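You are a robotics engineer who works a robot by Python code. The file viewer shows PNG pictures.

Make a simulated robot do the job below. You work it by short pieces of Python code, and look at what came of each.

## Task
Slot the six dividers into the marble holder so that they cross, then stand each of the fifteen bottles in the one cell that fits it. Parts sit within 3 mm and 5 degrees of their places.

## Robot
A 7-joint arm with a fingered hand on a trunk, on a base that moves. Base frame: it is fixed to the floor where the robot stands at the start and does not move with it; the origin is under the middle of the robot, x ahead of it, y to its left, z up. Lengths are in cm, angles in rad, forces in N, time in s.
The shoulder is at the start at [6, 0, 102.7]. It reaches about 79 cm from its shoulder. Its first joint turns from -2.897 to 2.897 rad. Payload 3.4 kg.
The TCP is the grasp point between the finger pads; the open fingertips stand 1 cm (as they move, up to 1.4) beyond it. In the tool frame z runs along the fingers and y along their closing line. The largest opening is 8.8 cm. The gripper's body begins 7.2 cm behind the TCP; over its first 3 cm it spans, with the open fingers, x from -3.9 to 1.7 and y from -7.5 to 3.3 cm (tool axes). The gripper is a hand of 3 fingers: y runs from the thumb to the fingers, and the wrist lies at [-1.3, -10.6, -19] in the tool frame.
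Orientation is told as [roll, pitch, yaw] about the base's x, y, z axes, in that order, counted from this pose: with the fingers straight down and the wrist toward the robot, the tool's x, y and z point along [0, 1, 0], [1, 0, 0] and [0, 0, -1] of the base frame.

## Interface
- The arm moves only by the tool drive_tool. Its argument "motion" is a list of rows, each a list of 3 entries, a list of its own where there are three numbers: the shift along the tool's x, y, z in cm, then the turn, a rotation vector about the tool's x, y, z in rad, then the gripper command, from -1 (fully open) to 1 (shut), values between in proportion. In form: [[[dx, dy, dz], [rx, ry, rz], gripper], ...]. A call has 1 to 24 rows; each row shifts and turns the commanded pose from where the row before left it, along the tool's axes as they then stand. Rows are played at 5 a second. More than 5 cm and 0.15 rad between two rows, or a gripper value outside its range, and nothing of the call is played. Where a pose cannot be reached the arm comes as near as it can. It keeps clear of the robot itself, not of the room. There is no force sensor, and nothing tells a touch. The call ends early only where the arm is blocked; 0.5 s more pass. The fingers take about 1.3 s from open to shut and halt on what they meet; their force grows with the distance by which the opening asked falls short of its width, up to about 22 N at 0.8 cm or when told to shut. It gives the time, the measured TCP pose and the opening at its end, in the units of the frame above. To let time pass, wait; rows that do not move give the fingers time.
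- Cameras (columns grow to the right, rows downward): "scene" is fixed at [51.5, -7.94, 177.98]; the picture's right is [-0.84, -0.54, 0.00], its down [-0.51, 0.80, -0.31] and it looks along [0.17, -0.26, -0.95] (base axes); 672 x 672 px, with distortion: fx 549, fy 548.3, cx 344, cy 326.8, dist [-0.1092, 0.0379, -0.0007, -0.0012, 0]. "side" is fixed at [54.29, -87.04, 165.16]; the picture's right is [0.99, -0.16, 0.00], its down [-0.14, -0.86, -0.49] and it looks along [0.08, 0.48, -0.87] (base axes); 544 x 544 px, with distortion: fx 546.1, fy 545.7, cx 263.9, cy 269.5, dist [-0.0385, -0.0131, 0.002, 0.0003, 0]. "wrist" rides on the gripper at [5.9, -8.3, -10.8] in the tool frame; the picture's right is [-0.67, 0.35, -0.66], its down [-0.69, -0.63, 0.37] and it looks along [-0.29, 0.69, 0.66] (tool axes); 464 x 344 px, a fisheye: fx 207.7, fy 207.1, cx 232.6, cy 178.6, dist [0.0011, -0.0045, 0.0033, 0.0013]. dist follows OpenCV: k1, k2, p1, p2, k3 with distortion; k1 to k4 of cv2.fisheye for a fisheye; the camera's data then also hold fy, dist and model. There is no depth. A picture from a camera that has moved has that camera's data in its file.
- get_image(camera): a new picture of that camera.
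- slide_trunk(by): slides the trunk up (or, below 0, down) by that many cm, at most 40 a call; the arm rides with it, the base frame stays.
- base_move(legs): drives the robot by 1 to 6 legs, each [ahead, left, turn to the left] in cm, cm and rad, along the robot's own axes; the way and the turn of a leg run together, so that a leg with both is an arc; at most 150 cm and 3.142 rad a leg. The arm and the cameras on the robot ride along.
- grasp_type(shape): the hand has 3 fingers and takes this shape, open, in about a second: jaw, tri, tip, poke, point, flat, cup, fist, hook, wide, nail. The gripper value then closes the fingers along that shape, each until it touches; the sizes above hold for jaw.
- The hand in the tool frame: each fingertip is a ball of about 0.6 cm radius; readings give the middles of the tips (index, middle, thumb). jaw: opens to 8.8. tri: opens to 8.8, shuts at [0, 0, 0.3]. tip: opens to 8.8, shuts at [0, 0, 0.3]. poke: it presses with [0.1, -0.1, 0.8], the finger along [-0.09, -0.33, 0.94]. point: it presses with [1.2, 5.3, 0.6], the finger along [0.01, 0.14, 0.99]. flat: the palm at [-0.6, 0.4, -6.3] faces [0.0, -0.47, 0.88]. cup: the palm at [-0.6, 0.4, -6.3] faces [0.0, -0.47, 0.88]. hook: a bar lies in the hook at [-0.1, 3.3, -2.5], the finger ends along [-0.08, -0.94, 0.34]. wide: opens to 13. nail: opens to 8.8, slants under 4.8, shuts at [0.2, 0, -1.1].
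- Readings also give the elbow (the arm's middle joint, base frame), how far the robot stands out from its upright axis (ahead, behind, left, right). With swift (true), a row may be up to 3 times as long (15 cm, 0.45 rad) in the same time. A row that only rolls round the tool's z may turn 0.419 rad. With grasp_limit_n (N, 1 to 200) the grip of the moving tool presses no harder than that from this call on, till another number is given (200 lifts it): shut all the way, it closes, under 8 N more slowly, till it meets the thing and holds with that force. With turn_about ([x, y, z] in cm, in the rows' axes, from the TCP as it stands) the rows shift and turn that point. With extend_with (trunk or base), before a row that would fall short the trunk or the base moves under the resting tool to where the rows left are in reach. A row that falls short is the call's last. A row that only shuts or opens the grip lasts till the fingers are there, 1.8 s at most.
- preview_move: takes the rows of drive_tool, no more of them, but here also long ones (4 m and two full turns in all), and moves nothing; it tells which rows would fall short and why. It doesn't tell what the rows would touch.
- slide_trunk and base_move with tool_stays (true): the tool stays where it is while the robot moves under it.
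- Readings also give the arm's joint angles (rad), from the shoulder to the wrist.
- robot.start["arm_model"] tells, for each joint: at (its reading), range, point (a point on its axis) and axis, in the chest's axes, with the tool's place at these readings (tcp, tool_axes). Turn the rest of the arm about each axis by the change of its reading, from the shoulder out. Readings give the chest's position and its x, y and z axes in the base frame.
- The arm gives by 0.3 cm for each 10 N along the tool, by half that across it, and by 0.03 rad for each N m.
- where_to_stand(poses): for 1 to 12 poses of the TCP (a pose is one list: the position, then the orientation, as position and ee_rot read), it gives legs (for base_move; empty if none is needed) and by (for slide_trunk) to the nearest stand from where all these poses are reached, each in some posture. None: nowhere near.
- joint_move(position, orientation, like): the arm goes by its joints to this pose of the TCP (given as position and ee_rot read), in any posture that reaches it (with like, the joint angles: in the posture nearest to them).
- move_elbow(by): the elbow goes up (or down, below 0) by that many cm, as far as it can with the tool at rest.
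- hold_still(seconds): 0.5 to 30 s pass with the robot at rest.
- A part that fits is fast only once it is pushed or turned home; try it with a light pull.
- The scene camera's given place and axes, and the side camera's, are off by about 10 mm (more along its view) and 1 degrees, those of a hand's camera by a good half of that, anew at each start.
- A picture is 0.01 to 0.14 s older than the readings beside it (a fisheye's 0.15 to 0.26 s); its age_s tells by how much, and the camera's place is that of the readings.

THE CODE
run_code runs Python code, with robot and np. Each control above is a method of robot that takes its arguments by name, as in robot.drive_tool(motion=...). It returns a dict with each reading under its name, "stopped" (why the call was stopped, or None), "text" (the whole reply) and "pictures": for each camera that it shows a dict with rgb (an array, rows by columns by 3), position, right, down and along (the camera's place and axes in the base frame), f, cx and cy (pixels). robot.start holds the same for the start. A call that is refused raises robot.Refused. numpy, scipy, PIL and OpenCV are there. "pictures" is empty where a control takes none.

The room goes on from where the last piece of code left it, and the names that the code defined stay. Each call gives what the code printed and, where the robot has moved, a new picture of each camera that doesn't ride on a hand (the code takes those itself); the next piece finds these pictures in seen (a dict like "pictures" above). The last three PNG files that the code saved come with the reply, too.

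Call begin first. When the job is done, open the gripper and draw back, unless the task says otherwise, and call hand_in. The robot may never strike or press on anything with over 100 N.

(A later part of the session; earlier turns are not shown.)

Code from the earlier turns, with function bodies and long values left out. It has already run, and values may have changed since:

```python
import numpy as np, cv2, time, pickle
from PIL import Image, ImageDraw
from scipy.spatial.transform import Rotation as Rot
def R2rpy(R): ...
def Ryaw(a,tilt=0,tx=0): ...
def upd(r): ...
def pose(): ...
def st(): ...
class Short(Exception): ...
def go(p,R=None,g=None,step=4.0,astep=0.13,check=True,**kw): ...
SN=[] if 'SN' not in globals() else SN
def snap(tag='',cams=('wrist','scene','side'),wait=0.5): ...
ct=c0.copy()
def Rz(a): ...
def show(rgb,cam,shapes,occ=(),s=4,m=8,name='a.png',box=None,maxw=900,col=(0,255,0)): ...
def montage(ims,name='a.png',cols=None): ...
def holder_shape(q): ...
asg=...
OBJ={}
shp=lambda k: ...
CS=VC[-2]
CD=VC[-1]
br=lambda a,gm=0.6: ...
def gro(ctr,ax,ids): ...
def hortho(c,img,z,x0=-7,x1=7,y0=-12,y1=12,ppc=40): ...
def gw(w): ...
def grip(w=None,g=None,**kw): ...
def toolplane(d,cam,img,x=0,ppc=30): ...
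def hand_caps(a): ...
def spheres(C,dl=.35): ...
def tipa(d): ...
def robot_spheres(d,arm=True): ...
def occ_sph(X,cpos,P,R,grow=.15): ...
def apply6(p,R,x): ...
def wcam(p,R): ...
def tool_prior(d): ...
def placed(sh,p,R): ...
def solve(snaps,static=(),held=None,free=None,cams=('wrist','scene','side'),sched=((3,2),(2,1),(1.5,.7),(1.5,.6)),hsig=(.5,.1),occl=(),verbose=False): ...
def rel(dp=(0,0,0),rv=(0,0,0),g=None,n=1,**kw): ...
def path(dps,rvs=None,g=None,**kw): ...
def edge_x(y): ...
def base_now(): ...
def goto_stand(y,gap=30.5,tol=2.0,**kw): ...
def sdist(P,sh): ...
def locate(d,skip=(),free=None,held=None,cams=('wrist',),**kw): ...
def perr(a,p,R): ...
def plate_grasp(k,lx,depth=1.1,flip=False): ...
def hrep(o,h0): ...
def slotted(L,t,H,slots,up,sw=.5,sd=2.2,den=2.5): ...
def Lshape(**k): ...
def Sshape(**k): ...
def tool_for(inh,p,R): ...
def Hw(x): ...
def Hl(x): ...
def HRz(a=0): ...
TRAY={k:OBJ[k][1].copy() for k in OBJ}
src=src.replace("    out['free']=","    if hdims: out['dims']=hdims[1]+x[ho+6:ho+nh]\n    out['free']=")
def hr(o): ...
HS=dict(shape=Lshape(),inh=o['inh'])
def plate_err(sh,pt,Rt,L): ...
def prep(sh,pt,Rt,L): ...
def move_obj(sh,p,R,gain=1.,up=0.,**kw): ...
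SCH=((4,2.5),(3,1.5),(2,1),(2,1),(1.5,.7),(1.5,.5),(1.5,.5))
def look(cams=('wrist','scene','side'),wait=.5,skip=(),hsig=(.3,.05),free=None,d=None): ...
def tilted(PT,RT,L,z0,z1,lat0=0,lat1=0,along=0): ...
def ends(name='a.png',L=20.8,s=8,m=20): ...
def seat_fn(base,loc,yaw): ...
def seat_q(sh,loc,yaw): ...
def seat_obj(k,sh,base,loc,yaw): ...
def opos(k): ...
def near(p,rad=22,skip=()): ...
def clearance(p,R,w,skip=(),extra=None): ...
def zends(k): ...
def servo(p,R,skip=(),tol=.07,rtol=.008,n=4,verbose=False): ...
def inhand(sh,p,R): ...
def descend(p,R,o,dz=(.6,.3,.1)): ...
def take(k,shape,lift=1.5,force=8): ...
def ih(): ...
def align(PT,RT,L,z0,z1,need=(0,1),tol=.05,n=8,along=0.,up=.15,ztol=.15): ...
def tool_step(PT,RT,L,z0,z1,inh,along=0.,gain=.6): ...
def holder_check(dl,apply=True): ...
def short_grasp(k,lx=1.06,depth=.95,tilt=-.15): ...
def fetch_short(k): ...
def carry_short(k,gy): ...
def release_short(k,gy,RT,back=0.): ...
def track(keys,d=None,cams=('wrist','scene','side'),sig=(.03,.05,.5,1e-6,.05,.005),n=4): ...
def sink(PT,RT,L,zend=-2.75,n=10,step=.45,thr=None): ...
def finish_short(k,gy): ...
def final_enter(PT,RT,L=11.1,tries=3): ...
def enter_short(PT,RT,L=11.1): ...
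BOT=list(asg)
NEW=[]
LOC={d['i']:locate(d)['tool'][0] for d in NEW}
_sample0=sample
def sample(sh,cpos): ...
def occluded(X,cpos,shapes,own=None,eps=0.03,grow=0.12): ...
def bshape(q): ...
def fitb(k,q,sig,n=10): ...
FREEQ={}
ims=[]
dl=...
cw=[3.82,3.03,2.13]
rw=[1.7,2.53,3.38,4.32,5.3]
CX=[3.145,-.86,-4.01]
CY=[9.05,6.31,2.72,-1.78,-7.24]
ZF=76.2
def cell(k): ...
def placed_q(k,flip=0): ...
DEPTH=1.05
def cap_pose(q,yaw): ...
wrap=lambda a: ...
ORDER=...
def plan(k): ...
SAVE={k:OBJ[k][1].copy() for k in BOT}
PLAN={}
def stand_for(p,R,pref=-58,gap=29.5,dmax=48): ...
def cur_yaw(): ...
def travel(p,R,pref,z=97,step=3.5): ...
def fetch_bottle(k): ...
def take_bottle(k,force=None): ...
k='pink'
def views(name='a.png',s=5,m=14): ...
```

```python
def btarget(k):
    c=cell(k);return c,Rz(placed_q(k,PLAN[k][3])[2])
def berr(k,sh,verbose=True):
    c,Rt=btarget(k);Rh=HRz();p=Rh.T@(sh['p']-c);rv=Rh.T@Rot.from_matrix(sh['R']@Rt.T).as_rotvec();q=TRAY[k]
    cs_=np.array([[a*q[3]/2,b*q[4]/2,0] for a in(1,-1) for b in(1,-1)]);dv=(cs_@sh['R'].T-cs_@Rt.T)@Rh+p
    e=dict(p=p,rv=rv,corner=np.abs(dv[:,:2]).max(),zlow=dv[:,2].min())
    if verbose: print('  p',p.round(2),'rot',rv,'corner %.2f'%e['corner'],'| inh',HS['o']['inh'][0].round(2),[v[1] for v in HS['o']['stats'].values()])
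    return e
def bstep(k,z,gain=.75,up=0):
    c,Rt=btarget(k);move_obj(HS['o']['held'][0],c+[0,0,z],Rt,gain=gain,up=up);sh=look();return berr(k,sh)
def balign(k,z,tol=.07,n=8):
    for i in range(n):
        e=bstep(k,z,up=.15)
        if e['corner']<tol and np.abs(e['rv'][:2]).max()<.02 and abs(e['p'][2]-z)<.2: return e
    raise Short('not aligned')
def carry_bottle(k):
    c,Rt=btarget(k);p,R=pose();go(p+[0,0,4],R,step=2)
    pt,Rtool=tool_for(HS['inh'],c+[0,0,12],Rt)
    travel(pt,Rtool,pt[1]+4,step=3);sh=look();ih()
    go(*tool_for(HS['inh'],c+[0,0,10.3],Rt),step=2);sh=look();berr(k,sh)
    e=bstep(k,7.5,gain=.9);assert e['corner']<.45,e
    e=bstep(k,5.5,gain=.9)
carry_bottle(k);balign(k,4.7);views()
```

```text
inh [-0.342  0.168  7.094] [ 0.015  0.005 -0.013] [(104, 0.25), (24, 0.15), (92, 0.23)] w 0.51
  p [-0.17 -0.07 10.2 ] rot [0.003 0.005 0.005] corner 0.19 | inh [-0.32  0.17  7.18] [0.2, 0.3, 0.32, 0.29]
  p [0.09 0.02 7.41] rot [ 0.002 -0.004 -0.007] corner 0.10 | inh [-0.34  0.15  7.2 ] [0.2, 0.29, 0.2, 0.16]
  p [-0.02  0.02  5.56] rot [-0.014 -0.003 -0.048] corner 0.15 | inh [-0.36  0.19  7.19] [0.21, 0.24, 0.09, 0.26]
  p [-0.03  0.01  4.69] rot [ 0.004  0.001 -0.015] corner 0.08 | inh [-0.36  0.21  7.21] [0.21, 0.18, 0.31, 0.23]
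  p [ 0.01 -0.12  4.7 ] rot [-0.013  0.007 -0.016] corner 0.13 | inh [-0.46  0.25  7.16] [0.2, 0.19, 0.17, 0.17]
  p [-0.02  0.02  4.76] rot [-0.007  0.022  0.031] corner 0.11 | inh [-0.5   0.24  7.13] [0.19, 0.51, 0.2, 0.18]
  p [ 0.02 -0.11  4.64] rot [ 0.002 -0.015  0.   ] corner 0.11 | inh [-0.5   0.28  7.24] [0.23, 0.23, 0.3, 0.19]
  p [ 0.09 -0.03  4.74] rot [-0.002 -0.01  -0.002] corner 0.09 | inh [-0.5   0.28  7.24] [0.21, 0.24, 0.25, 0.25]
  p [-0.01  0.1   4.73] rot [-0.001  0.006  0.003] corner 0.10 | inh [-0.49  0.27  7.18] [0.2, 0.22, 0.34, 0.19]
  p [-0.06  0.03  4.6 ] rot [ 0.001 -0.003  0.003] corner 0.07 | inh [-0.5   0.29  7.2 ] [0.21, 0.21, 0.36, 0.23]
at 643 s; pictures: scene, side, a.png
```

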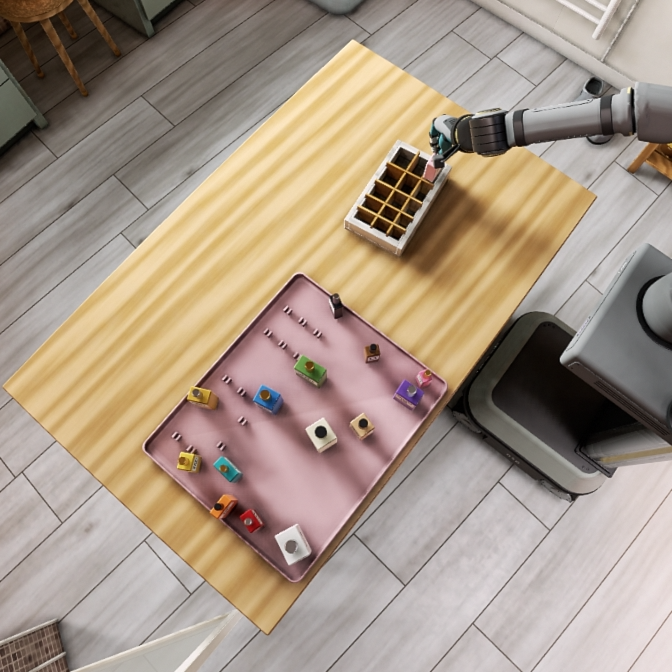

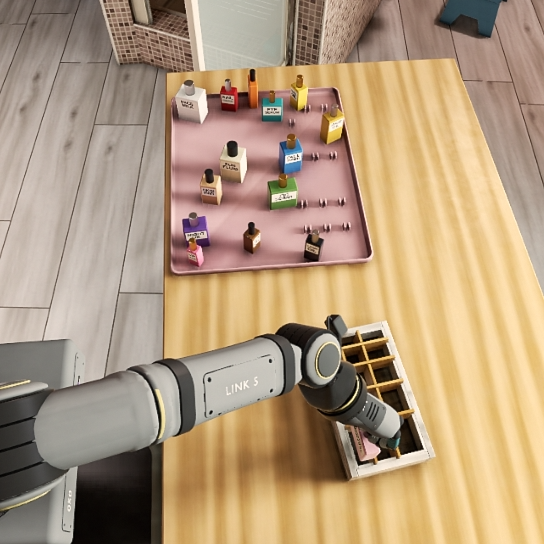

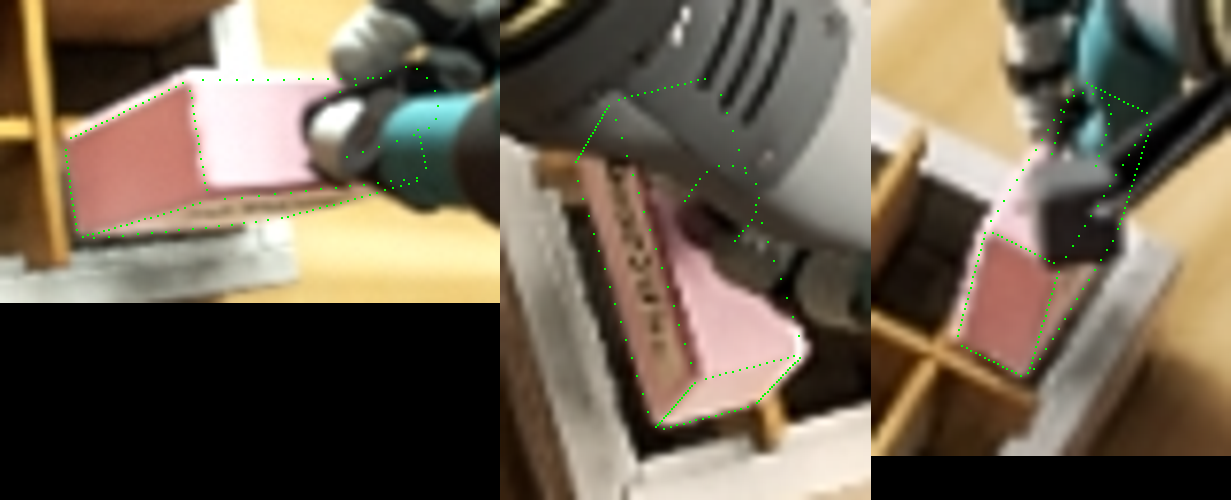

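```python
LK=[d for d in SN[-16:] if d['tag']=='look'];print([(d['i'],d['r']['grip_width'],d['r']['time_s']) for d in LK])
hs=placed(HS['shape'],*HS['inh'])
montage([show(d['wrist']['rgb'],ct,[hs],box=(160,185,270,245),s=6,name=None) for d in [LK[2],LK[4],LK[5],LK[-1]]],'a.png',2)
```

```text
[(312, 0.39, 616.2), (313, 0.5, 617.7), (314, 0.5, 619.2), (315, 0.59, 620.7), (316, 0.51, 629.1), (317, 0.51, 630.6), (318, 0.51, 632.1), (319, 0.5, 633.5), (320, 0.5, 634.8), (321, 0.46, 636.1), (322, 0.41, 637.4), (323, 0.41, 639.0), (324, 0.41, 640.2), (325, 0.41, 641.4), (326, 0.41, 642.7)]
at 643 s; pictures: a.png
```

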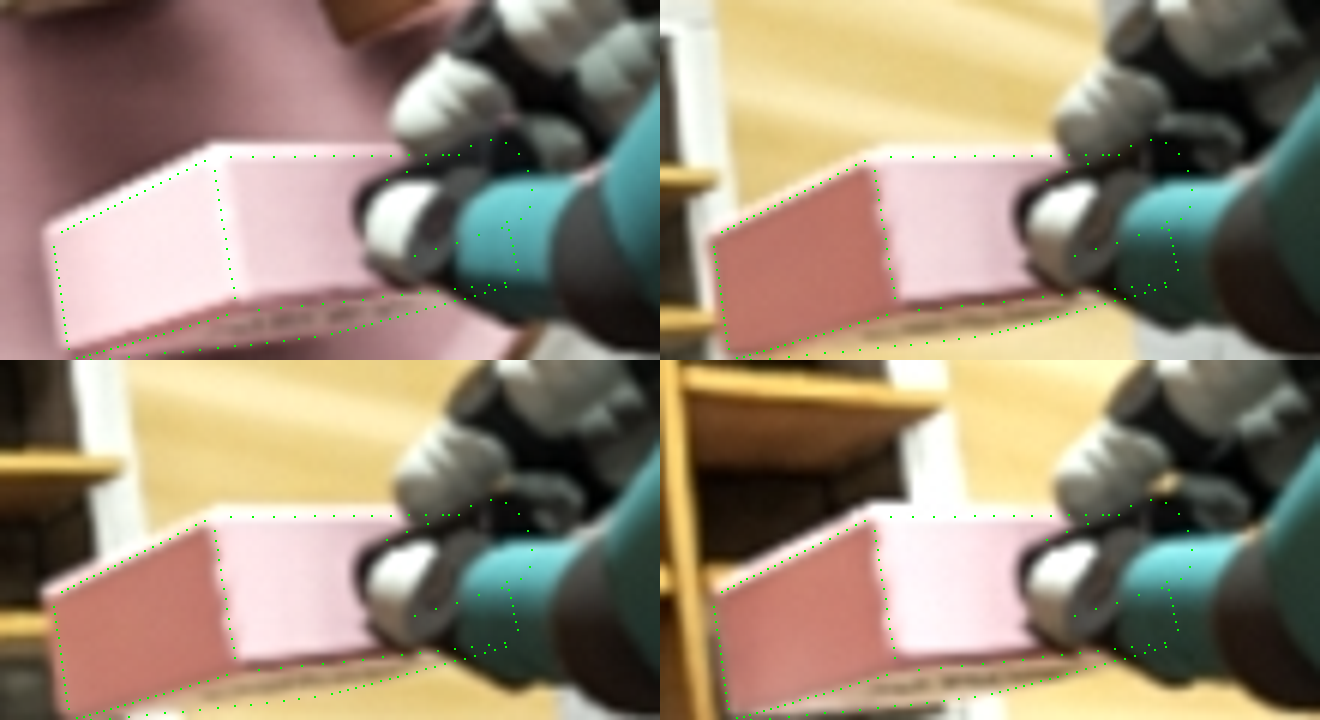

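```python
CH=.15
def sample(sh,cpos,band=False):
    if 'rho' not in sh:
        X,T=_sample0(sh,cpos);return (X,T,0*X) if band else (X,T)
    c=CH;lo,hi=[np.array(v,float) for v in sh['boxes'][0]];cl=(cpos-sh['p'])@sh['R'];P=[];T=[];B=[]
    for ax in range(3):
        o=[i for i in range(3) if i!=ax];n=(7,7,10)[ax]*sh.get('den',1);t=(np.arange(n)+.7)/(n+.4)
        for s0 in(-1,1):
            for s1 in(-1,1):
                a=np.zeros(3);a[o[0]]=(hi if s0>0 else lo)[o[0]];a[o[1]]=(hi if s1>0 else lo)[o[1]]
                e0=np.eye(3)[o[0]]*s0;e1=np.eye(3)[o[1]]*s1;v0=(cl-a)@e0;v1=(cl-a)@e1
                A_=a-c*e1;B_=a-c*e0
                if v0+v1>0: m=(A_+B_)/2;hv=(A_-B_)/2
                elif v0>0: m=A_;hv=0*a
                elif v1>0: m=B_;hv=0*a
                else: m=a-.5*(e0+e1);hv=0*a
                X=np.tile(m,(n,1));X[:,ax]=lo[ax]+c+(hi[ax]-lo[ax]-2*c)*t;P.append(X);T.append(np.tile(np.eye(3)[ax],(n,1)));B.append(np.tile(hv,(n,1)))
    for r,z0,z1 in sh['cyls']:
        a0=np.arctan2(cl[1],cl[0]);dd=np.hypot(cl[0],cl[1]);da=np.arccos(min(.999,r/max(dd,1e-6)))
        for s in(1,-1):
            z=np.linspace(z0+.5,z1-.3,5);P.append(np.stack([0*z+r*np.cos(a0+s*da),0*z+r*np.sin(a0+s*da),z],-1));T.append(np.tile([0,0,1.],(5,1)));B.append(np.zeros((5,3)))
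        t=a0+np.linspace(da+.2,2*np.pi-da-.2,7);r=r-.02;P.append(np.stack([r*np.cos(t),r*np.sin(t),0*t+z1-.04],-1));T.append(np.stack([-np.sin(t),np.cos(t),0*t],-1));B.append(np.zeros((7,3)))
    X,T=np.vstack(P)@sh['R'].T+sh['p'],np.vstack(T)@sh['R'].T
    return (X,T,np.vstack(B)@sh['R'].T) if band else (X,T)
RHO=CH
src2=src.replace("X,T=sample(SH[k],c.pos);stat","X,T,HV=sample(SH[k],c.pos,True);stat")
src2=src2.replace("ww=w[ok]/(1+(r/sig)**2)**2/.5**2","hw=np.abs(((c.proj(X[ok]+HV[ok])-u)*nn).sum(1));ex=np.maximum(np.abs(r)-.8*hw,0);ww=w[ok]/(1+(ex/sig)**2)**2/.5**2*(.25+.75*ex/(np.abs(r)+1e-9))")
src2=src2.replace(".append(r)\n",".append(ex)\n").replace("np.median(np.abs(np.concatenate(v)))","np.mean(np.minimum(1,np.abs(np.concatenate(v))))")
assert src2.count('HV')==2
exec(src2);open('lib9.py','w').write(src2)
k='pink';OBJ[k]=[bshape,TRAY[k].copy()]
for kk in['pink','teal','purple','yellow','blue','white','orange']:
    q=OBJ[kk][1].copy();q,s_=fitb(kk,q,[.2,.2,.1,.2,.2,.3,.1,.2,1e-6],n=12);print(kk,q[:8],(q-OBJ[kk][1])[:5].round(2),s_)
del OBJ['pink']
```

```text
pink [ 53.683 -10.98    2.5     2.129   5.469   5.237   0.57    7.737] [ 0.01 -0.02  0.02 -0.    0.17] (238, 0.25)
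teal [70.826 -0.586  1.41   2.302  4.243  4.978  0.576  7.51 ] [-0.03  0.01  0.03  0.17 -0.08] (768, 0.32)
purple [ 51.28  -30.042   1.571   3.142   4.321   6.092   0.79    8.58 ] [ 0.   -0.01  0.    0.11  0.  ] (558, 0.28)
yellow [77.312  2.372  1.98   3.039  2.543  5.842  0.679  8.174] [ 0.01 -0.01 -0.    0.01  0.01] (723, 0.25)
blue [ 72.089 -14.849   0.136   3.88    3.505   6.177   0.9     8.974] [ 0.03 -0.02  0.02  0.06  0.13] (536, 0.24)
white [53.793  3.084  1.074  4.012  5.494  6.689  0.987  9.385] [-0.05  0.   -0.    0.19  0.19] (393, 0.27)
orange [67.428  4.838  1.543  3.942  1.738  6.758  0.578  9.093] [-0.   -0.    0.01  0.12  0.04] (644, 0.26)
at 643 s; pictures: none, as the robot has not moved
```

```python
cw=[3.92,3.08,2.2];rw=[1.76,2.58,3.46,4.35,5.44]
OBJ['pink']=[bshape,TRAY['pink'].copy()]
for kk in BOT:
    q=OBJ[kk][1].copy();q[3:5]=cw[asg[kk][0]],rw[asg[kk][1]];q,s_=fitb(kk,q,[.1,.1,.05,1e-6,1e-6,.2,.05,.1,1e-6],n=12)
    print(kk,(q-OBJ[kk][1])[:3],q[5:8].round(2),end='; ');OBJ[kk][1]=q;TRAY[kk]=q.copy()
print()
dpre=[d for d in SN if d['tag']=='pre'][-1];o0=locate(dpre);del OBJ['pink']
def mkheld(k):
    q=TRAY[k];s=bshape(np.concatenate([[0,0,0],q[3:8],[0]]));s['den']=2;return s
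def set_pinch(k,tool):
    q=TRAY[k];HS['hp']=(tool[0][2]-.3)-q[8];HS['pin']=np.array([-.25,.2 if q[6]<.65 else .15,.3])
def lookb(d=None,wait=.5,cams=('wrist','scene','side'),ps=.03):
    d=d or snap('look',cams=cams,wait=wait);R=HS['inh'][1]
    for it in range(5):
        o=solve([d],static=near(d['p']),held=(HS['shape'],HS['pin']-R[:,2]*HS['hp'],R),cams=cams,sched=SCH if it==0 or ch>.15 else SCH[2:],hsig=(ps,.05))
        ch=5*np.abs(Rot.from_matrix(o['inh'][1]@R.T).as_rotvec()).max();R=o['inh'][1]
        if ch<.03: break
    HS['inh']=o['inh'];HS['d']=d;HS['o']=o;HS['pinm']=o['inh'][0]+R[:,2]*HS['hp'];return o['held'][0]
set_pinch('pink',o0['tool'][0]);HS['shape']=mkheld('pink');print(HS['hp'])
for ps in(.03,.1):
  HS['inh']=(HS['inh'][0],HS['R0'])
  for d in LK[1:]:
    sh=lookb(d,ps=ps);e=berr('pink',sh,False)
    print(d['i'],HS['pinm'].round(2),Rot.from_matrix(HS['inh'][1]@HS['R0'].T).as_rotvec(),e['p'].round(2),[v[1] for v in HS['o']['stats'].values()]) if d['i']%2==0 else 0
sh=lookb(LK[-1]);berr('pink',sh);views()
```

```text
white [-0.03   0.011 -0.007] [6.73 0.99 9.4 ]; green [-0.022  0.006  0.009] [5.41 0.8  8.2 ]; pink [ 0.007 -0.008  0.01 ] [5.23 0.57 7.73]; cream [-0.005  0.008  0.001] [6.67 1.02 9.21]; purple [-0.001 -0.013  0.005] [6.11 0.79 8.56]; teal [-0.019  0.016  0.01 ] [5.03 0.57 7.51]; blue [ 0.028 -0.001  0.014] [6.04 0.9  8.99]; tan [-0.002 -0.02  -0.   ] [5.93 0.76 8.5 ]; red [-0.004 -0.001 -0.012] [5.42 0.61 7.91]; gold [ 0.011  0.002 -0.013] [6.95 0.69 9.3 ]; yellow [ 0.008 -0.006  0.007] [5.84 0.68 8.16]; brown [ 0.009 -0.013 -0.005] [5.03 0.57 7.8 ]; orange [ 0.005 -0.001  0.006] [6.76 0.58 9.09]; black [ 0.009  0.009 -0.002] [5.87 0.61 8.55]; rose [-0.003 -0.013 -0.019] [4.51 0.56 7.58]; 
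6.712032623883147
314 [-0.22  0.24  0.28] [ 0.002 -0.005  0.036] [-14.45  62.49   0.53] [0.35, 0.15, 0.12]
316 [-0.29  0.22  0.26] [ 0.008 -0.005 -0.021] [ 0.27 -0.13 13.84] [0.23, 0.21, 0.09, 0.28]
318 [-0.28  0.2   0.3 ] [ 0.008 -0.003 -0.019] [0.1  0.06 7.59] [0.26, 0.21, 0.21, 0.14]
320 [-0.26  0.22  0.31] [ 0.001 -0.009  0.021] [-0.02  0.04  4.87] [0.28, 0.16, 0.16, 0.19]
322 [-0.29  0.23  0.29] [-0.004 -0.025  0.008] [0.   0.05 4.89] [0.27, 0.21, 0.12, 0.18]
324 [-0.28  0.23  0.3 ] [-0.007 -0.028  0.004] [0.09 0.01 4.96] [0.27, 0.23, 0.14, 0.19]
326 [-0.28  0.23  0.29] [-0.009 -0.027  0.002] [-0.05  0.07  4.79] [0.28, 0.2, 0.18, 0.24]
314 [-0.3   0.37  0.21] [0.031 0.012 0.033] [-14.41  62.54   0.59] [0.35, 0.12, 0.15]
316 [-0.31  0.23  0.26] [ 0.011  0.    -0.02 ] [ 0.27 -0.13 13.84] [0.23, 0.2, 0.1, 0.25]
318 [-0.31  0.2   0.32] [ 0.008  0.002 -0.016] [0.1  0.07 7.57] [0.26, 0.19, 0.21, 0.14]
320 [-0.27  0.23  0.33] [ 0.005 -0.008  0.024] [-0.03  0.04  4.85] [0.27, 0.17, 0.18, 0.18]
322 [-0.33  0.25  0.31] [ 0.    -0.019  0.011] [-0.    0.06  4.87] [0.27, 0.2, 0.14, 0.15]
324 [-0.33  0.25  0.35] [-0.002 -0.019  0.009] [0.09 0.02 4.91] [0.26, 0.19, 0.16, 0.17]
326 [-0.33  0.25  0.34] [-0.005 -0.02   0.005] [-0.05  0.07  4.75] [0.28, 0.18, 0.19, 0.21]
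  p [-0.05  0.07  4.79] rot [-0.014  0.     0.024] corner 0.11 | inh [-0.46  0.28  7.01] [0.28, 0.19, 0.18, 0.25]
at 643 s; pictures: a.png
```

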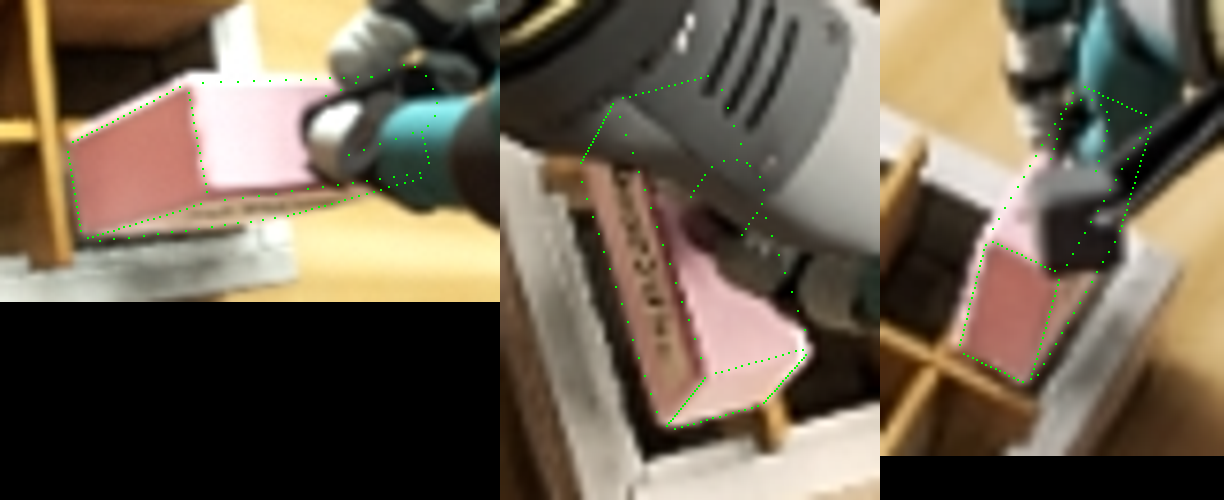

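```python
def berr(k,sh,verbose=True,off=(0,0)):
    c,Rt=btarget(k);Rh=HRz();p=Rh.T@(sh['p']-c);rv=Rh.T@Rot.from_matrix(sh['R']@Rt.T).as_rotvec();q=TRAY[k]
    cs_=np.array([[a*q[3]/2,b*q[4]/2,0] for a in(1,-1) for b in(1,-1)]);dv=(cs_@sh['R'].T-cs_@Rt.T)@Rh+p
    e=dict(p=p,rv=rv,corner=np.abs(dv[:,:2]-off).max(),cxy=np.abs(dv[:,:2]-off).max(0),top=Rh.T@(sh['p']+sh['R'][:,2]*HS['hp']-c))
    if verbose: print('  p %5.2f %5.2f %5.2f rot %6.3f %6.3f %6.3f cor %.2f slip %.2f'%(*p,*rv,e['corner'],HS['pinm'][2]-.3),[v[1] for v in HS['o']['stats'].values()] if verbose>1 else '')
    return e
def bstep(k,z,gain=.75,up=0,off=(0,0),verbose=True,ps=.04):
    c,Rt=btarget(k);move_obj(HS['o']['held'][0],c+HRz()@[off[0],off[1],z],Rt,gain=gain,up=up);sh=lookb(ps=ps);return berr(k,sh,verbose,off)
def balign(k,z,off=(0,0),tol=(.07,.07),n=9,up=.15):
    e=berr(k,HS['o']['held'][0],False,off)
    for i in range(n):
        if (e['cxy']<np.array(tol)+.005*i).all() and np.abs(e['rv'][:2]).max()<.025 and abs(e['p'][2]-z)<.15:
            print('  aligned after',i,end='');return berr(k,HS['o']['held'][0],True,off)
        e=bstep(k,z,gain=.75 if e['corner']>.15 else .6,up=up if abs(e['p'][2]-z)<.4 else 0,off=off,verbose=False)
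    berr(k,HS['o']['held'][0],2,off);raise Short('not aligned')
def bpass(k,zedge,off,tol,tries=3):
    off=np.array(off,float)
    for t in range(tries):
        e0=balign(k,zedge+.25,off,tol)
        rel((0,0,zedge-.35-e0['p'][2]));sh=lookb(ps=.1);e=berr(k,sh,True,off)
        dr=e['rv']-e0['rv']
        if e['p'][2]<zedge-.2 and np.abs(dr[:2]).max()<.03 and HS['pinm'][2]-.3>-.12: return True
        print('  caught? tilt change',dr)
        return False
def binsert(k):
    col,row=asg[k][:2];b=np.array([{0:1,1:0,2:-1}[col],{0:1,4:-1}.get(row,0)],float)
    if not bpass(k,4.37,.13*b,np.where(b!=0,.13,.065)): return False
    if b.any() and not bpass(k,2.9,-.03*b,np.where(b!=0,.08,.14)): return False
    return True
def bdown(k,zs=(2.0,1.1,.45,.03)):
    c,Rt=btarget(k);e=berr(k,HS['o']['held'][0],False)
    for z in zs:
        if z>e['p'][2]-.2: continue
        tp=HS['o']['tool'][0];pin=Hl(tp[0]+tp[1]@HS['pin'])-Hl(c)
        dz=z-(pin[2]-HS['hp']);n=int(abs(dz)/.5)+1
        path([HRz()@[-.6*pin[0],-.6*pin[1],dz]/n]*n);sh=lookb(ps=.08);e=berr(k,sh)
        if e['p'][2]>z+.22 or HS['pinm'][2]-.3<-.2: print('  blocked');return False
    return True
k='pink';HS['pin']=np.array([-.28,.22,.3]);sh=lookb()
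ok=binsert(k) and bdown(k);print(ok);views()
```

```text
aligned after 2  p -0.13 -0.07  4.58 rot  0.007 -0.005  0.010 cor 0.07 slip 0.02 
  p -0.07 -0.08  3.92 rot  0.023 -0.001  0.012 cor 0.09 slip 0.15 
  aligned after 4  p -0.04  0.02  3.11 rot -0.002  0.008 -0.004 cor 0.08 slip 0.03 
  p -0.02 -0.17  2.64 rot -0.025  0.015 -0.007 cor 0.21 slip 0.04 
  p -0.06 -0.18  1.88 rot -0.013  0.003 -0.011 cor 0.20 slip 0.04 
  p -0.14 -0.07  1.10 rot -0.009  0.048  0.018 cor 0.19 slip 0.03 
  p -0.34 -0.37  0.40 rot -0.047  0.080 -0.009 cor 0.38 slip 0.04 
  p -0.03 -0.04 -0.07 rot  0.004  0.012 -0.010 cor 0.06 slip 0.09 
True
at 658 s; pictures: scene, side, a.png
```

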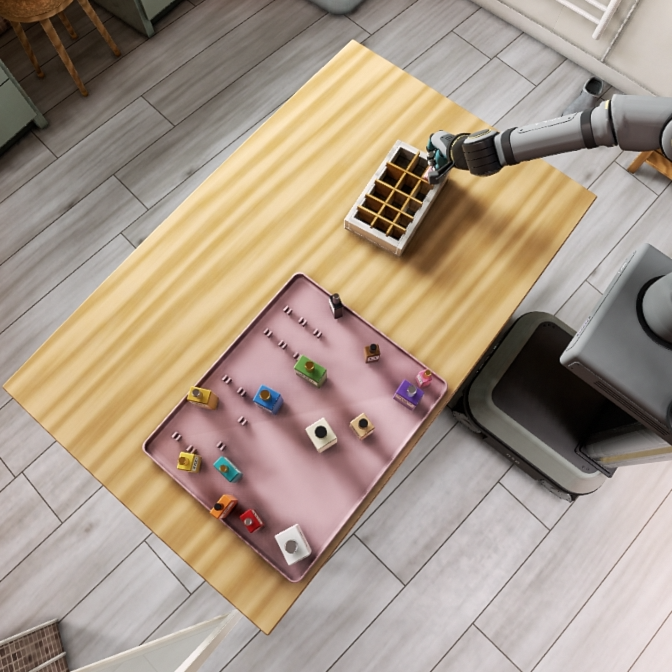

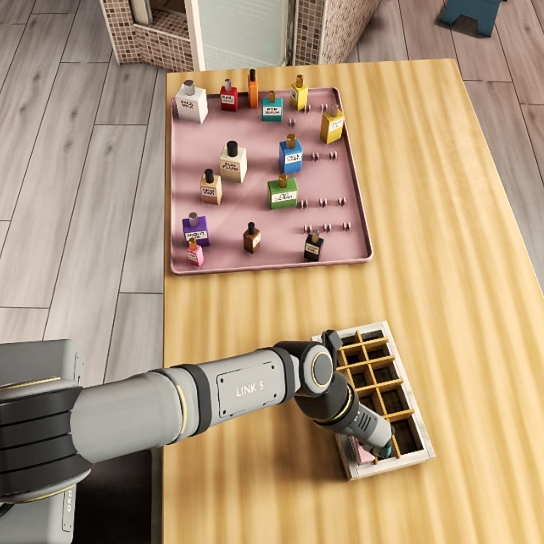

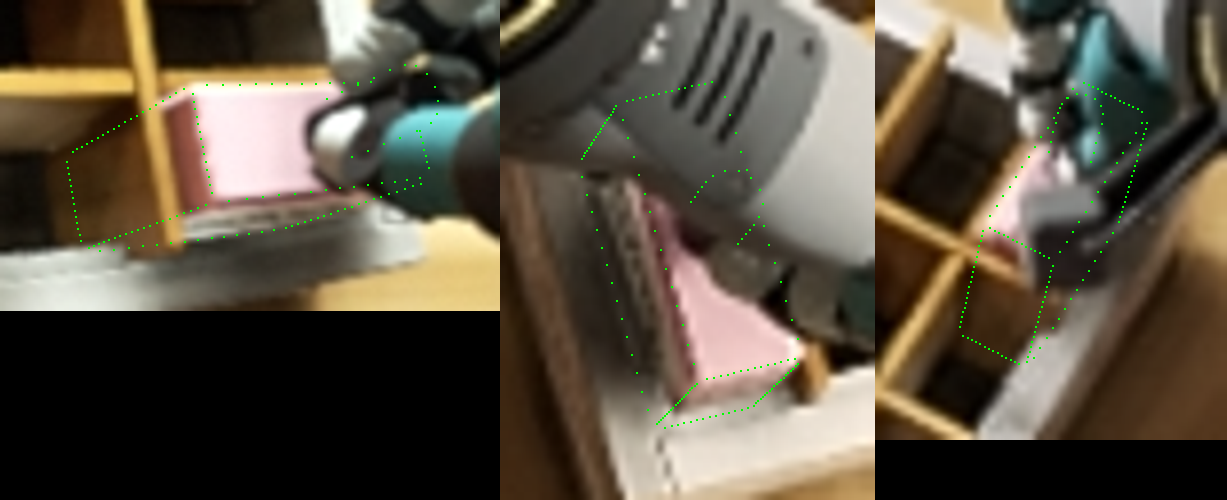

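```python
DONE=[]
def brelease(k,pic=True):
    q=TRAY[k];grip(2*q[6]+.9);upd(robot.hold_still(seconds=.5))
    OBJ[k]=[bshape,placed_q(k,PLAN[k][3])]
    path([(0,0,.7),(0,0,1.5),(0,0,2.5)]);dA=snap('chk')
    p,R=pose();go([p[0]-4,p[1]-3,91],R);dB=snap('chk')
    holder_check([dA,dB])
    o=solve([dA,dB],static=near(dA['p'],skip=(k,)),free={k:(bshape,OBJ[k][1],[.1,.1,.03]+[1e-6]*5+[.3])},sched=SCH)
    print(k,'off its place by',(o['free'][k]-OBJ[k][1])[[0,1,2,8]],o['stats'].get(('wrist',k)))
    DONE.append(k)
    if pic: show(dB['wrist']['rgb'],wcam(*o['tool'][1]),[shp(k)],occ=near(dB['p'],skip=(k,)),s=4,m=45,maxw=520)
def holder_check(dl,apply=True):
    o=solve(dl,free={'H':(holder_shape,OBJ['H'][1],[.5,.5,.05]+[1e-6]*7)},occl=near(Hw([0,0,80]),12,skip=('H',)),sched=SCH)
    dq=(o['free']['H']-OBJ['H'][1])[:3];print('holder moved',dq)
    if apply and (np.abs(dq[:2]).max()>.04 or abs(dq[2])>.004): OBJ['H'][1]=o['free']['H']
brelease('pink')
def take_bottle(k,force=None):
    q=OBJ[k][1];force=force or (10 if q[3]*q[4]*q[5]<75 else 14)
    d0=snap('pre');o0=locate(d0);shape=mkheld(k);set_pinch(k,o0['tool'][0])
    HS['pin']=np.array([-.27,.22 if q[6]<.65 else .15,.3])
    h0=inhand(placed(shape,shp(k)['p'],shp(k)['R']),*o0['tool'][0]);del OBJ[k]
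    HS.update(shape=shape,inh=h0[1:],R0=h0[2],key=k)
    grip(g=1,grasp_limit_n=force);upd(robot.hold_still(seconds=.7))
    path([(0,0,.4),(0,0,.8)]);sh=lookb(ps=.1);ihb()
    assert HS['d']['r']['grip_width']>.15 and np.abs(Rot.from_matrix(HS['inh'][1]@HS['R0'].T).as_rotvec()).max()<.25 and abs(HS['pinm'][2]-.3)<.3
def ihb(): print('  pinch',HS['pinm'].round(2),'rot',Rot.from_matrix(HS['inh'][1]@HS['R0'].T).as_rotvec(),[v[1] for k,v in HS['o']['stats'].items() if k[1]=='held'],'w',HS['d']['r']['grip_width'])
def carry_bottle(k):
    c,Rt=btarget(k);p,R=pose();go(p+[0,0,4],R,step=2)
    pt,Rtool=tool_for(HS['inh'],c+[0,0,12],Rt)
    travel(pt,Rtool,pt[1]+4,step=3,z=max(97,pt[2]));sh=lookb(ps=.1);ihb()
    assert HS['d']['r']['grip_width']>.15 and abs(HS['pinm'][2]-.3)<.4
    go(*tool_for(HS['inh'],c+[0,0,10.3],Rt),step=2);sh=lookb(ps=.1);pm=[HS['pinm']];berr(k,sh)
    e=bstep(k,7.6,gain=.9,ps=.1);pm.append(HS['pinm'])
    if e['corner']>.3: e=bstep(k,7.6,gain=.8,ps=.1)
    assert e['corner']<.35,e
    e=bstep(k,5.5,gain=.8,ps=.1);pm.append(HS['pinm'])
    pm=np.mean(pm,0);print('  mean pinch',pm);HS['pin'][:2]+=.6*(pm-HS['pin'])[:2];HS['hp']+=.6*(pm[2]-.3)
def do_bottle(k,pic=True):
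    fetch_bottle(k);take_bottle(k);carry_bottle(k)
    ok=binsert(k) and bdown(k)
    if ok: brelease(k,pic)
    else: views()
    return ok
```

```text
holder moved [ 0.004 -0.004 -0.001]
pink off its place by [ 0.093 -0.077  0.    -0.127] (97, 0.34)
at 663 s; pictures: scene, side, a.png
```

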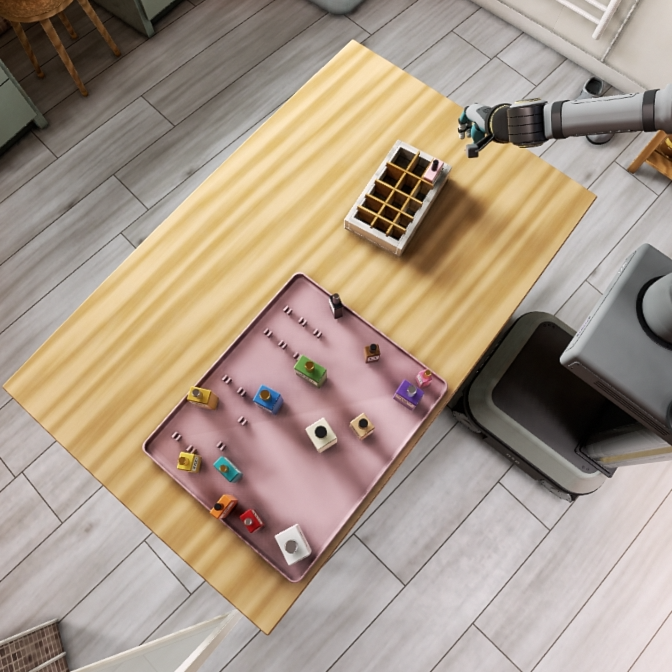

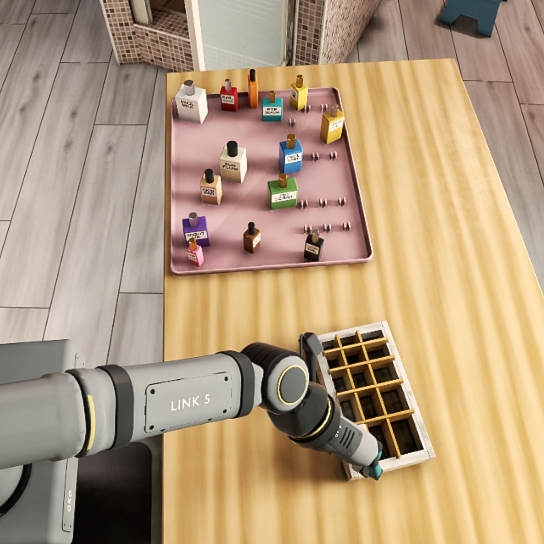

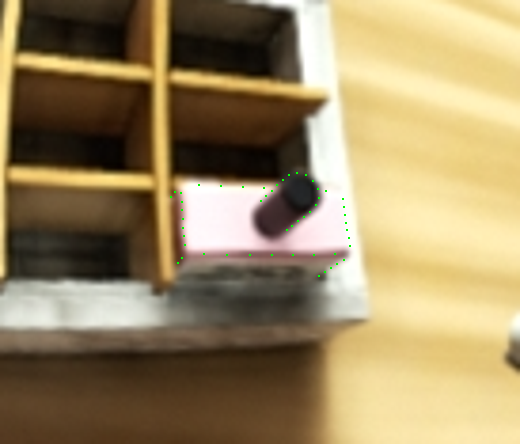

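```python
do_bottle('teal')
```

```text
teal place yaw -0.7 pick yaw 0.63 (1.09, 'pink') (3.16, 'yellow')
  servo 0 [0.066 0.023 0.041] [ 0.003 -0.005 -0.004]
  at cap [ 0.036 -0.009  0.012] [ 0.004 -0.005 -0.004] bottle offset [-0.034  0.008  0.01 ]
  pinch [-0.26  0.04  0.15] rot [ 0.032 -0.027 -0.057] [0.13, 0.21] w 0.2
  pinch [-0.19  0.07  0.32] rot [-0.008  0.006 -0.154] [0.09, 0.26, 0.34] w 0.37
  p  0.08  0.12 10.24 rot  0.033  0.000 -0.008 cor 0.13 slip 0.09 
  p -0.26 -0.01  7.42 rot -0.035  0.020 -0.091 cor 0.46 slip 0.26 
  p -0.16 -0.09  7.90 rot  0.006  0.016  0.039 cor 0.24 slip -0.03 
  p -0.09  0.07  5.30 rot -0.004  0.039  0.030 cor 0.15 slip 0.21 
  mean pinch [-0.205  0.131  0.487]
  aligned after 4  p -0.21  0.04  4.60 rot  0.005 -0.010  0.008 cor 0.10 slip 0.07 
  p  0.03 -0.11  3.99 rot -0.026 -0.063 -0.025 cor 0.22 slip 0.10 
  caught? tilt change [-0.031 -0.053 -0.034]
at 702 s; pictures: scene, side, a.png
```

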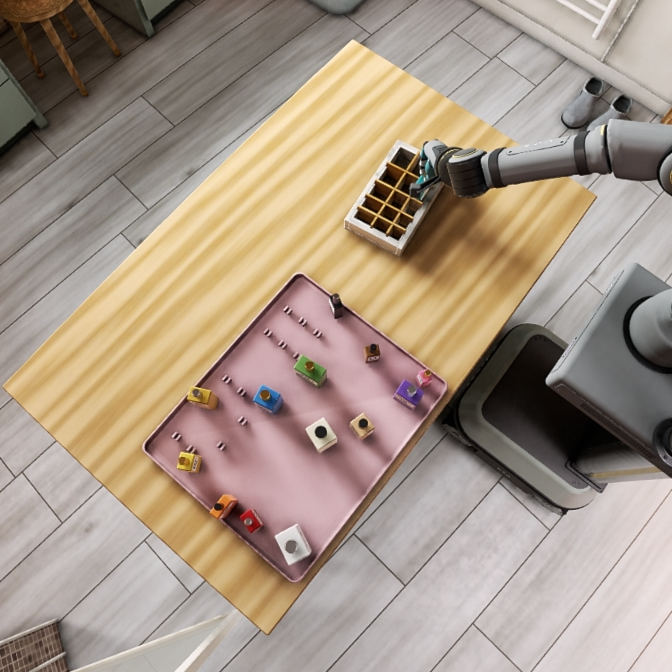

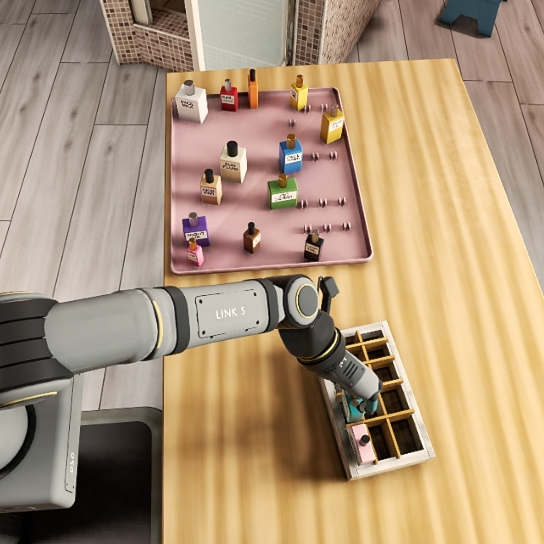

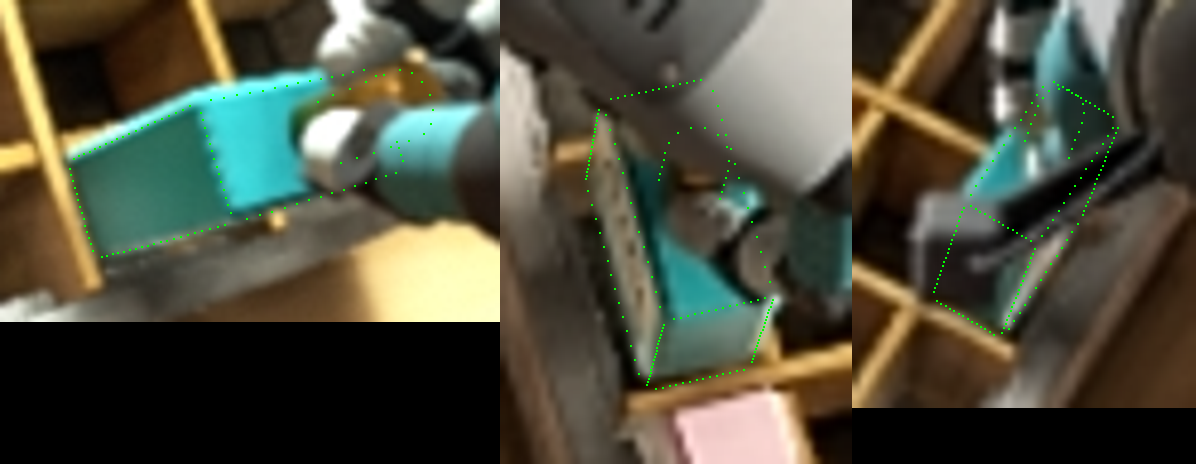

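```python
def bpass(k,zedge,off,tol,tries=3):
    off=np.array(off,float)
    for t in range(tries):
        e0=balign(k,zedge+.25,off,tol);s0=HS['pinm'][2]
        rel((0,0,zedge-.4-e0['p'][2]));sh=lookb(ps=.15);e=berr(k,sh,True,off)
        if e['p'][2]<zedge-.22: return True
        print('  caught? tilt change',e['rv']-e0['rv'])
        return False
k='teal';sh=lookb(ps=.1);berr(k,sh,2)
for i in range(2): e=bstep(k,3.6,gain=.7,off=(.02,0))
views()
```

```text
p  0.01 -0.12  4.03 rot -0.030 -0.019 -0.021 cor 0.15 slip 0.07 [0.29, 0.17, 0.16]
  p -0.05  0.01  3.63 rot  0.007 -0.018  0.012 cor 0.09 slip 0.07 
  p -0.04 -0.35  3.55 rot -0.064 -0.005 -0.011 cor 0.37 slip 0.05
at 704 s; pictures: scene, side, a.png
```

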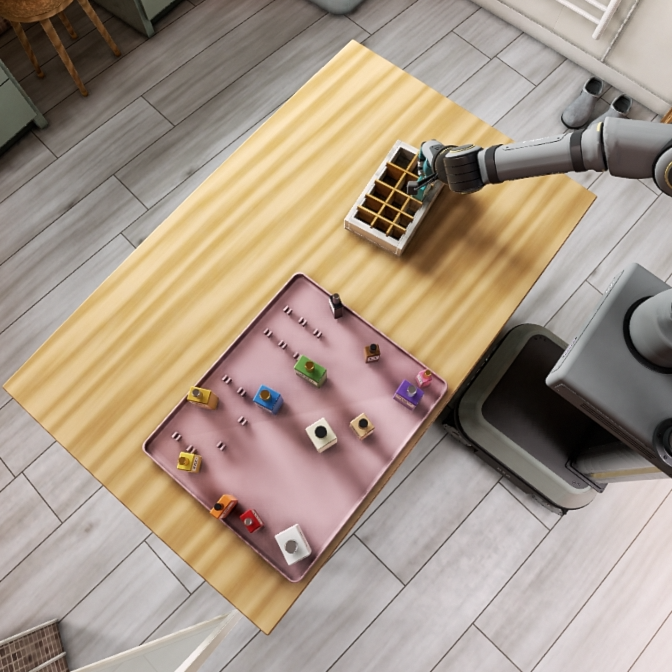

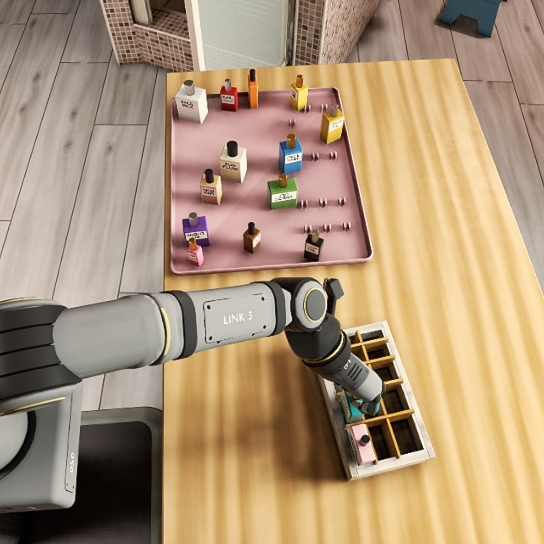

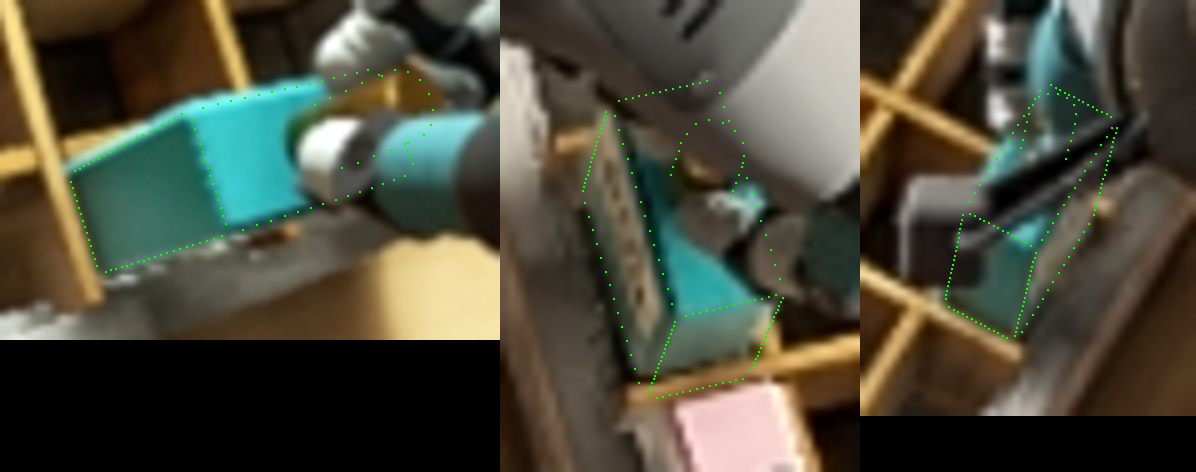

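```python
src3=src2.replace("                    if ok.sum()<3: continue\n                    ok&=~occluded","                    if k=='held': ok&=X[:,2]>HS.get('zmin',0)\n                    if ok.sum()<3: continue\n                    ok&=~occluded");assert src3!=src2
exec(src3);open('lib9.py','w').write(src3)
def lookin(ps=.15):
    HS['zmin']=80.9;HS['inh']=(HS['inh'][0],HS['Rgood'])
    try: return lookb(ps=ps)
    finally: HS['zmin']=0
def istep(k,z,lean=(0,0),gain=.6):
    c,Rt=btarget(k);tp,tR=HS['o']['tool'][0]
    Rb=Rot.from_rotvec(HRz()@[lean[1]/HS['hp'],-lean[0]/HS['hp'],0]).as_matrix()@Rt
    rv=Rot.from_matrix(Rb@HS['Rgood'].T@tR.T).as_rotvec()*.8;D=Rot.from_rotvec(rv).as_matrix()
    pin=tp+tR@HS['pin'];dp=c+[0,0,z+HS['hp']]-pin;dp[:2]*=gain;dp+=D@(tp-pin)-(tp-pin);n=int(abs(dp[2])/.5)+1
    path([dp/n]*n,[rv/n]*n);sh=lookin();e=berr(k,sh,False);tp,tR=HS['o']['tool'][0];pin=HRz().T@(tp+tR@HS['pin']-c)
    zb=e['top'][2]-HS['hp'];print('  to z %.2f: hand %.2f %.2f %.2f bottle z %.2f rot'%(z,pin[0],pin[1],pin[2]-HS['hp'],zb),e['rv'].round(2))
    return zb<z+.25
def binsert(k,off=None):
    col,row=asg[k][:2];b=np.array([{0:1,1:0,2:-1}[col],{0:1,4:-1}.get(row,0)],float)
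    e0=balign(k,4.62,.13*b+(0 if off is None else np.array(off)),np.where(b!=0,.13,.065));HS['Rgood']=HS['inh'][1].copy()
    rel((0,0,3.9-e0['p'][2]));sh=lookin();e=berr(k,sh,False);zb=e['top'][2]-HS['hp'];print('  entered to %.2f'%zb,e['rv'].round(2))
    if zb>4.15: return False
    return bdown(k)
def bdown(k,zs=(3.2,2.4,1.5,.6,.05)):
    col,row=asg[k][:2];b=np.array([{0:1,1:0,2:-1}[col],{0:1,4:-1}.get(row,0)],float)
    for z in zs:
        if not istep(k,z,-.1*b if z>2 else (0,0)): print('  blocked');return False
    return True
def do_bottle(k,pic=True,force=None):
    fetch_bottle(k);take_bottle(k,force);carry_bottle(k)
    ok=binsert(k)
    if ok: brelease(k,pic)
    else: views()
    return ok
# last estimate made with the whole bottle in view
dgood=[d for d in SN if d['tag']=='look'][-5];dnow=HS['d'];sh=lookb(dgood);berr(k,sh);HS['Rgood']=HS['inh'][1].copy()
sh=lookin();berr(k,sh)
if bdown(k): brelease(k)
else: views()
```

```text
p  0.01 -0.51  4.66 rot -0.083 -0.046 -0.024 cor 0.54 slip 0.04 
  p -0.39 -0.56  3.55 rot -0.100  0.056  0.008 cor 0.58 slip 0.07 
  to z 3.20: hand 0.03 0.06 3.26 bottle z 3.06 rot [0.02 0.07 0.02]
  to z 2.40: hand 0.02 -0.02 2.42 bottle z 2.22 rot [-0.02  0.04 -0.04]
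  to z 1.50: hand -0.00 -0.09 1.48 bottle z 1.35 rot [ 0.01  0.07 -0.  ]
  to z 0.60: hand 0.01 -0.05 0.65 bottle z 0.51 rot [ 0.02 -0.05  0.09]
  to z 0.05: hand 0.03 0.00 0.04 bottle z -0.10 rot [-0.01 -0.01  0.02]
holder moved [ 0.001 -0.004 -0.001]
teal off its place by [ 0.035  0.06  -0.032 -0.218] (90, 0.3)
at 716 s; pictures: scene, side, a.png
```

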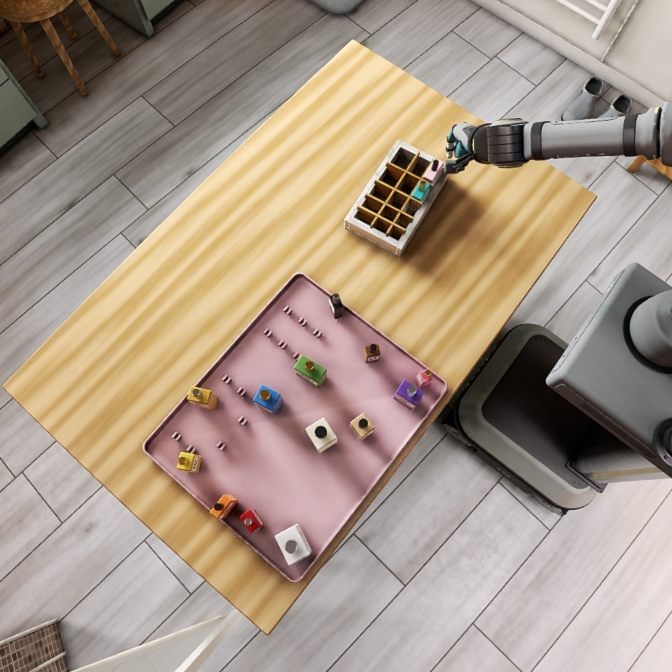

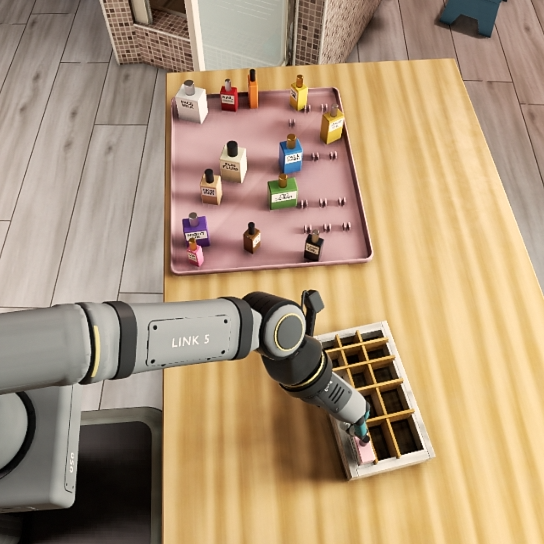

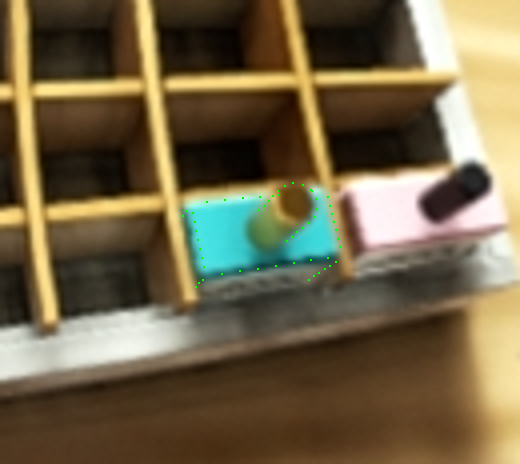

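```python
bdown.__defaults__=((3.2,2.4,1.5,.6,-.05),)
do_bottle('red',force=7)
```

```text
red place yaw -0.7 pick yaw 0.45 (1.37, 'teal') (1.45, 'orange')
  servo 0 [-0.058 -0.088 -0.05 ] [ 0.002 -0.001 -0.006]
  at cap [-0.02   0.039  0.053] [ 0.002 -0.002 -0.007] bottle offset [0.042 0.008 0.05 ]
  pinch [-0.37  0.07  0.24] rot [ 0.035  0.035 -0.081] [0.26, 0.34] w 0.64
  pinch [-0.29  0.07  0.41] rot [-0.1    0.07   0.109] [0.27, 0.44] w 0.45
  p -0.01 -0.33 10.50 rot -0.031  0.036 -0.253 cor 0.66 slip -0.04 
  p -0.27  0.36  7.55 rot  0.078  0.023 -0.042 cor 0.41 slip -0.00 
  p -0.20  0.04  7.56 rot  0.017  0.035  0.050 cor 0.29 slip 0.02 
  p -0.12  0.13  5.52 rot  0.015 -0.003  0.089 cor 0.28 slip -0.02 
  mean pinch [-0.284  0.192  0.278]
  aligned after 7  p -0.16  0.02  4.56 rot  0.004  0.000  0.016 cor 0.06 slip 0.03 
  entered to 3.72 [ 0.04 -0.   -0.  ]
  to z 3.20: hand -0.03 -0.01 3.21 bottle z 3.15 rot [-0.02 -0.04 -0.08]
  to z 2.40: hand 0.09 0.00 2.81 bottle z 2.73 rot [ 0.09 -0.07  0.01]
  blocked
at 762 s; pictures: scene, side, a.png
```

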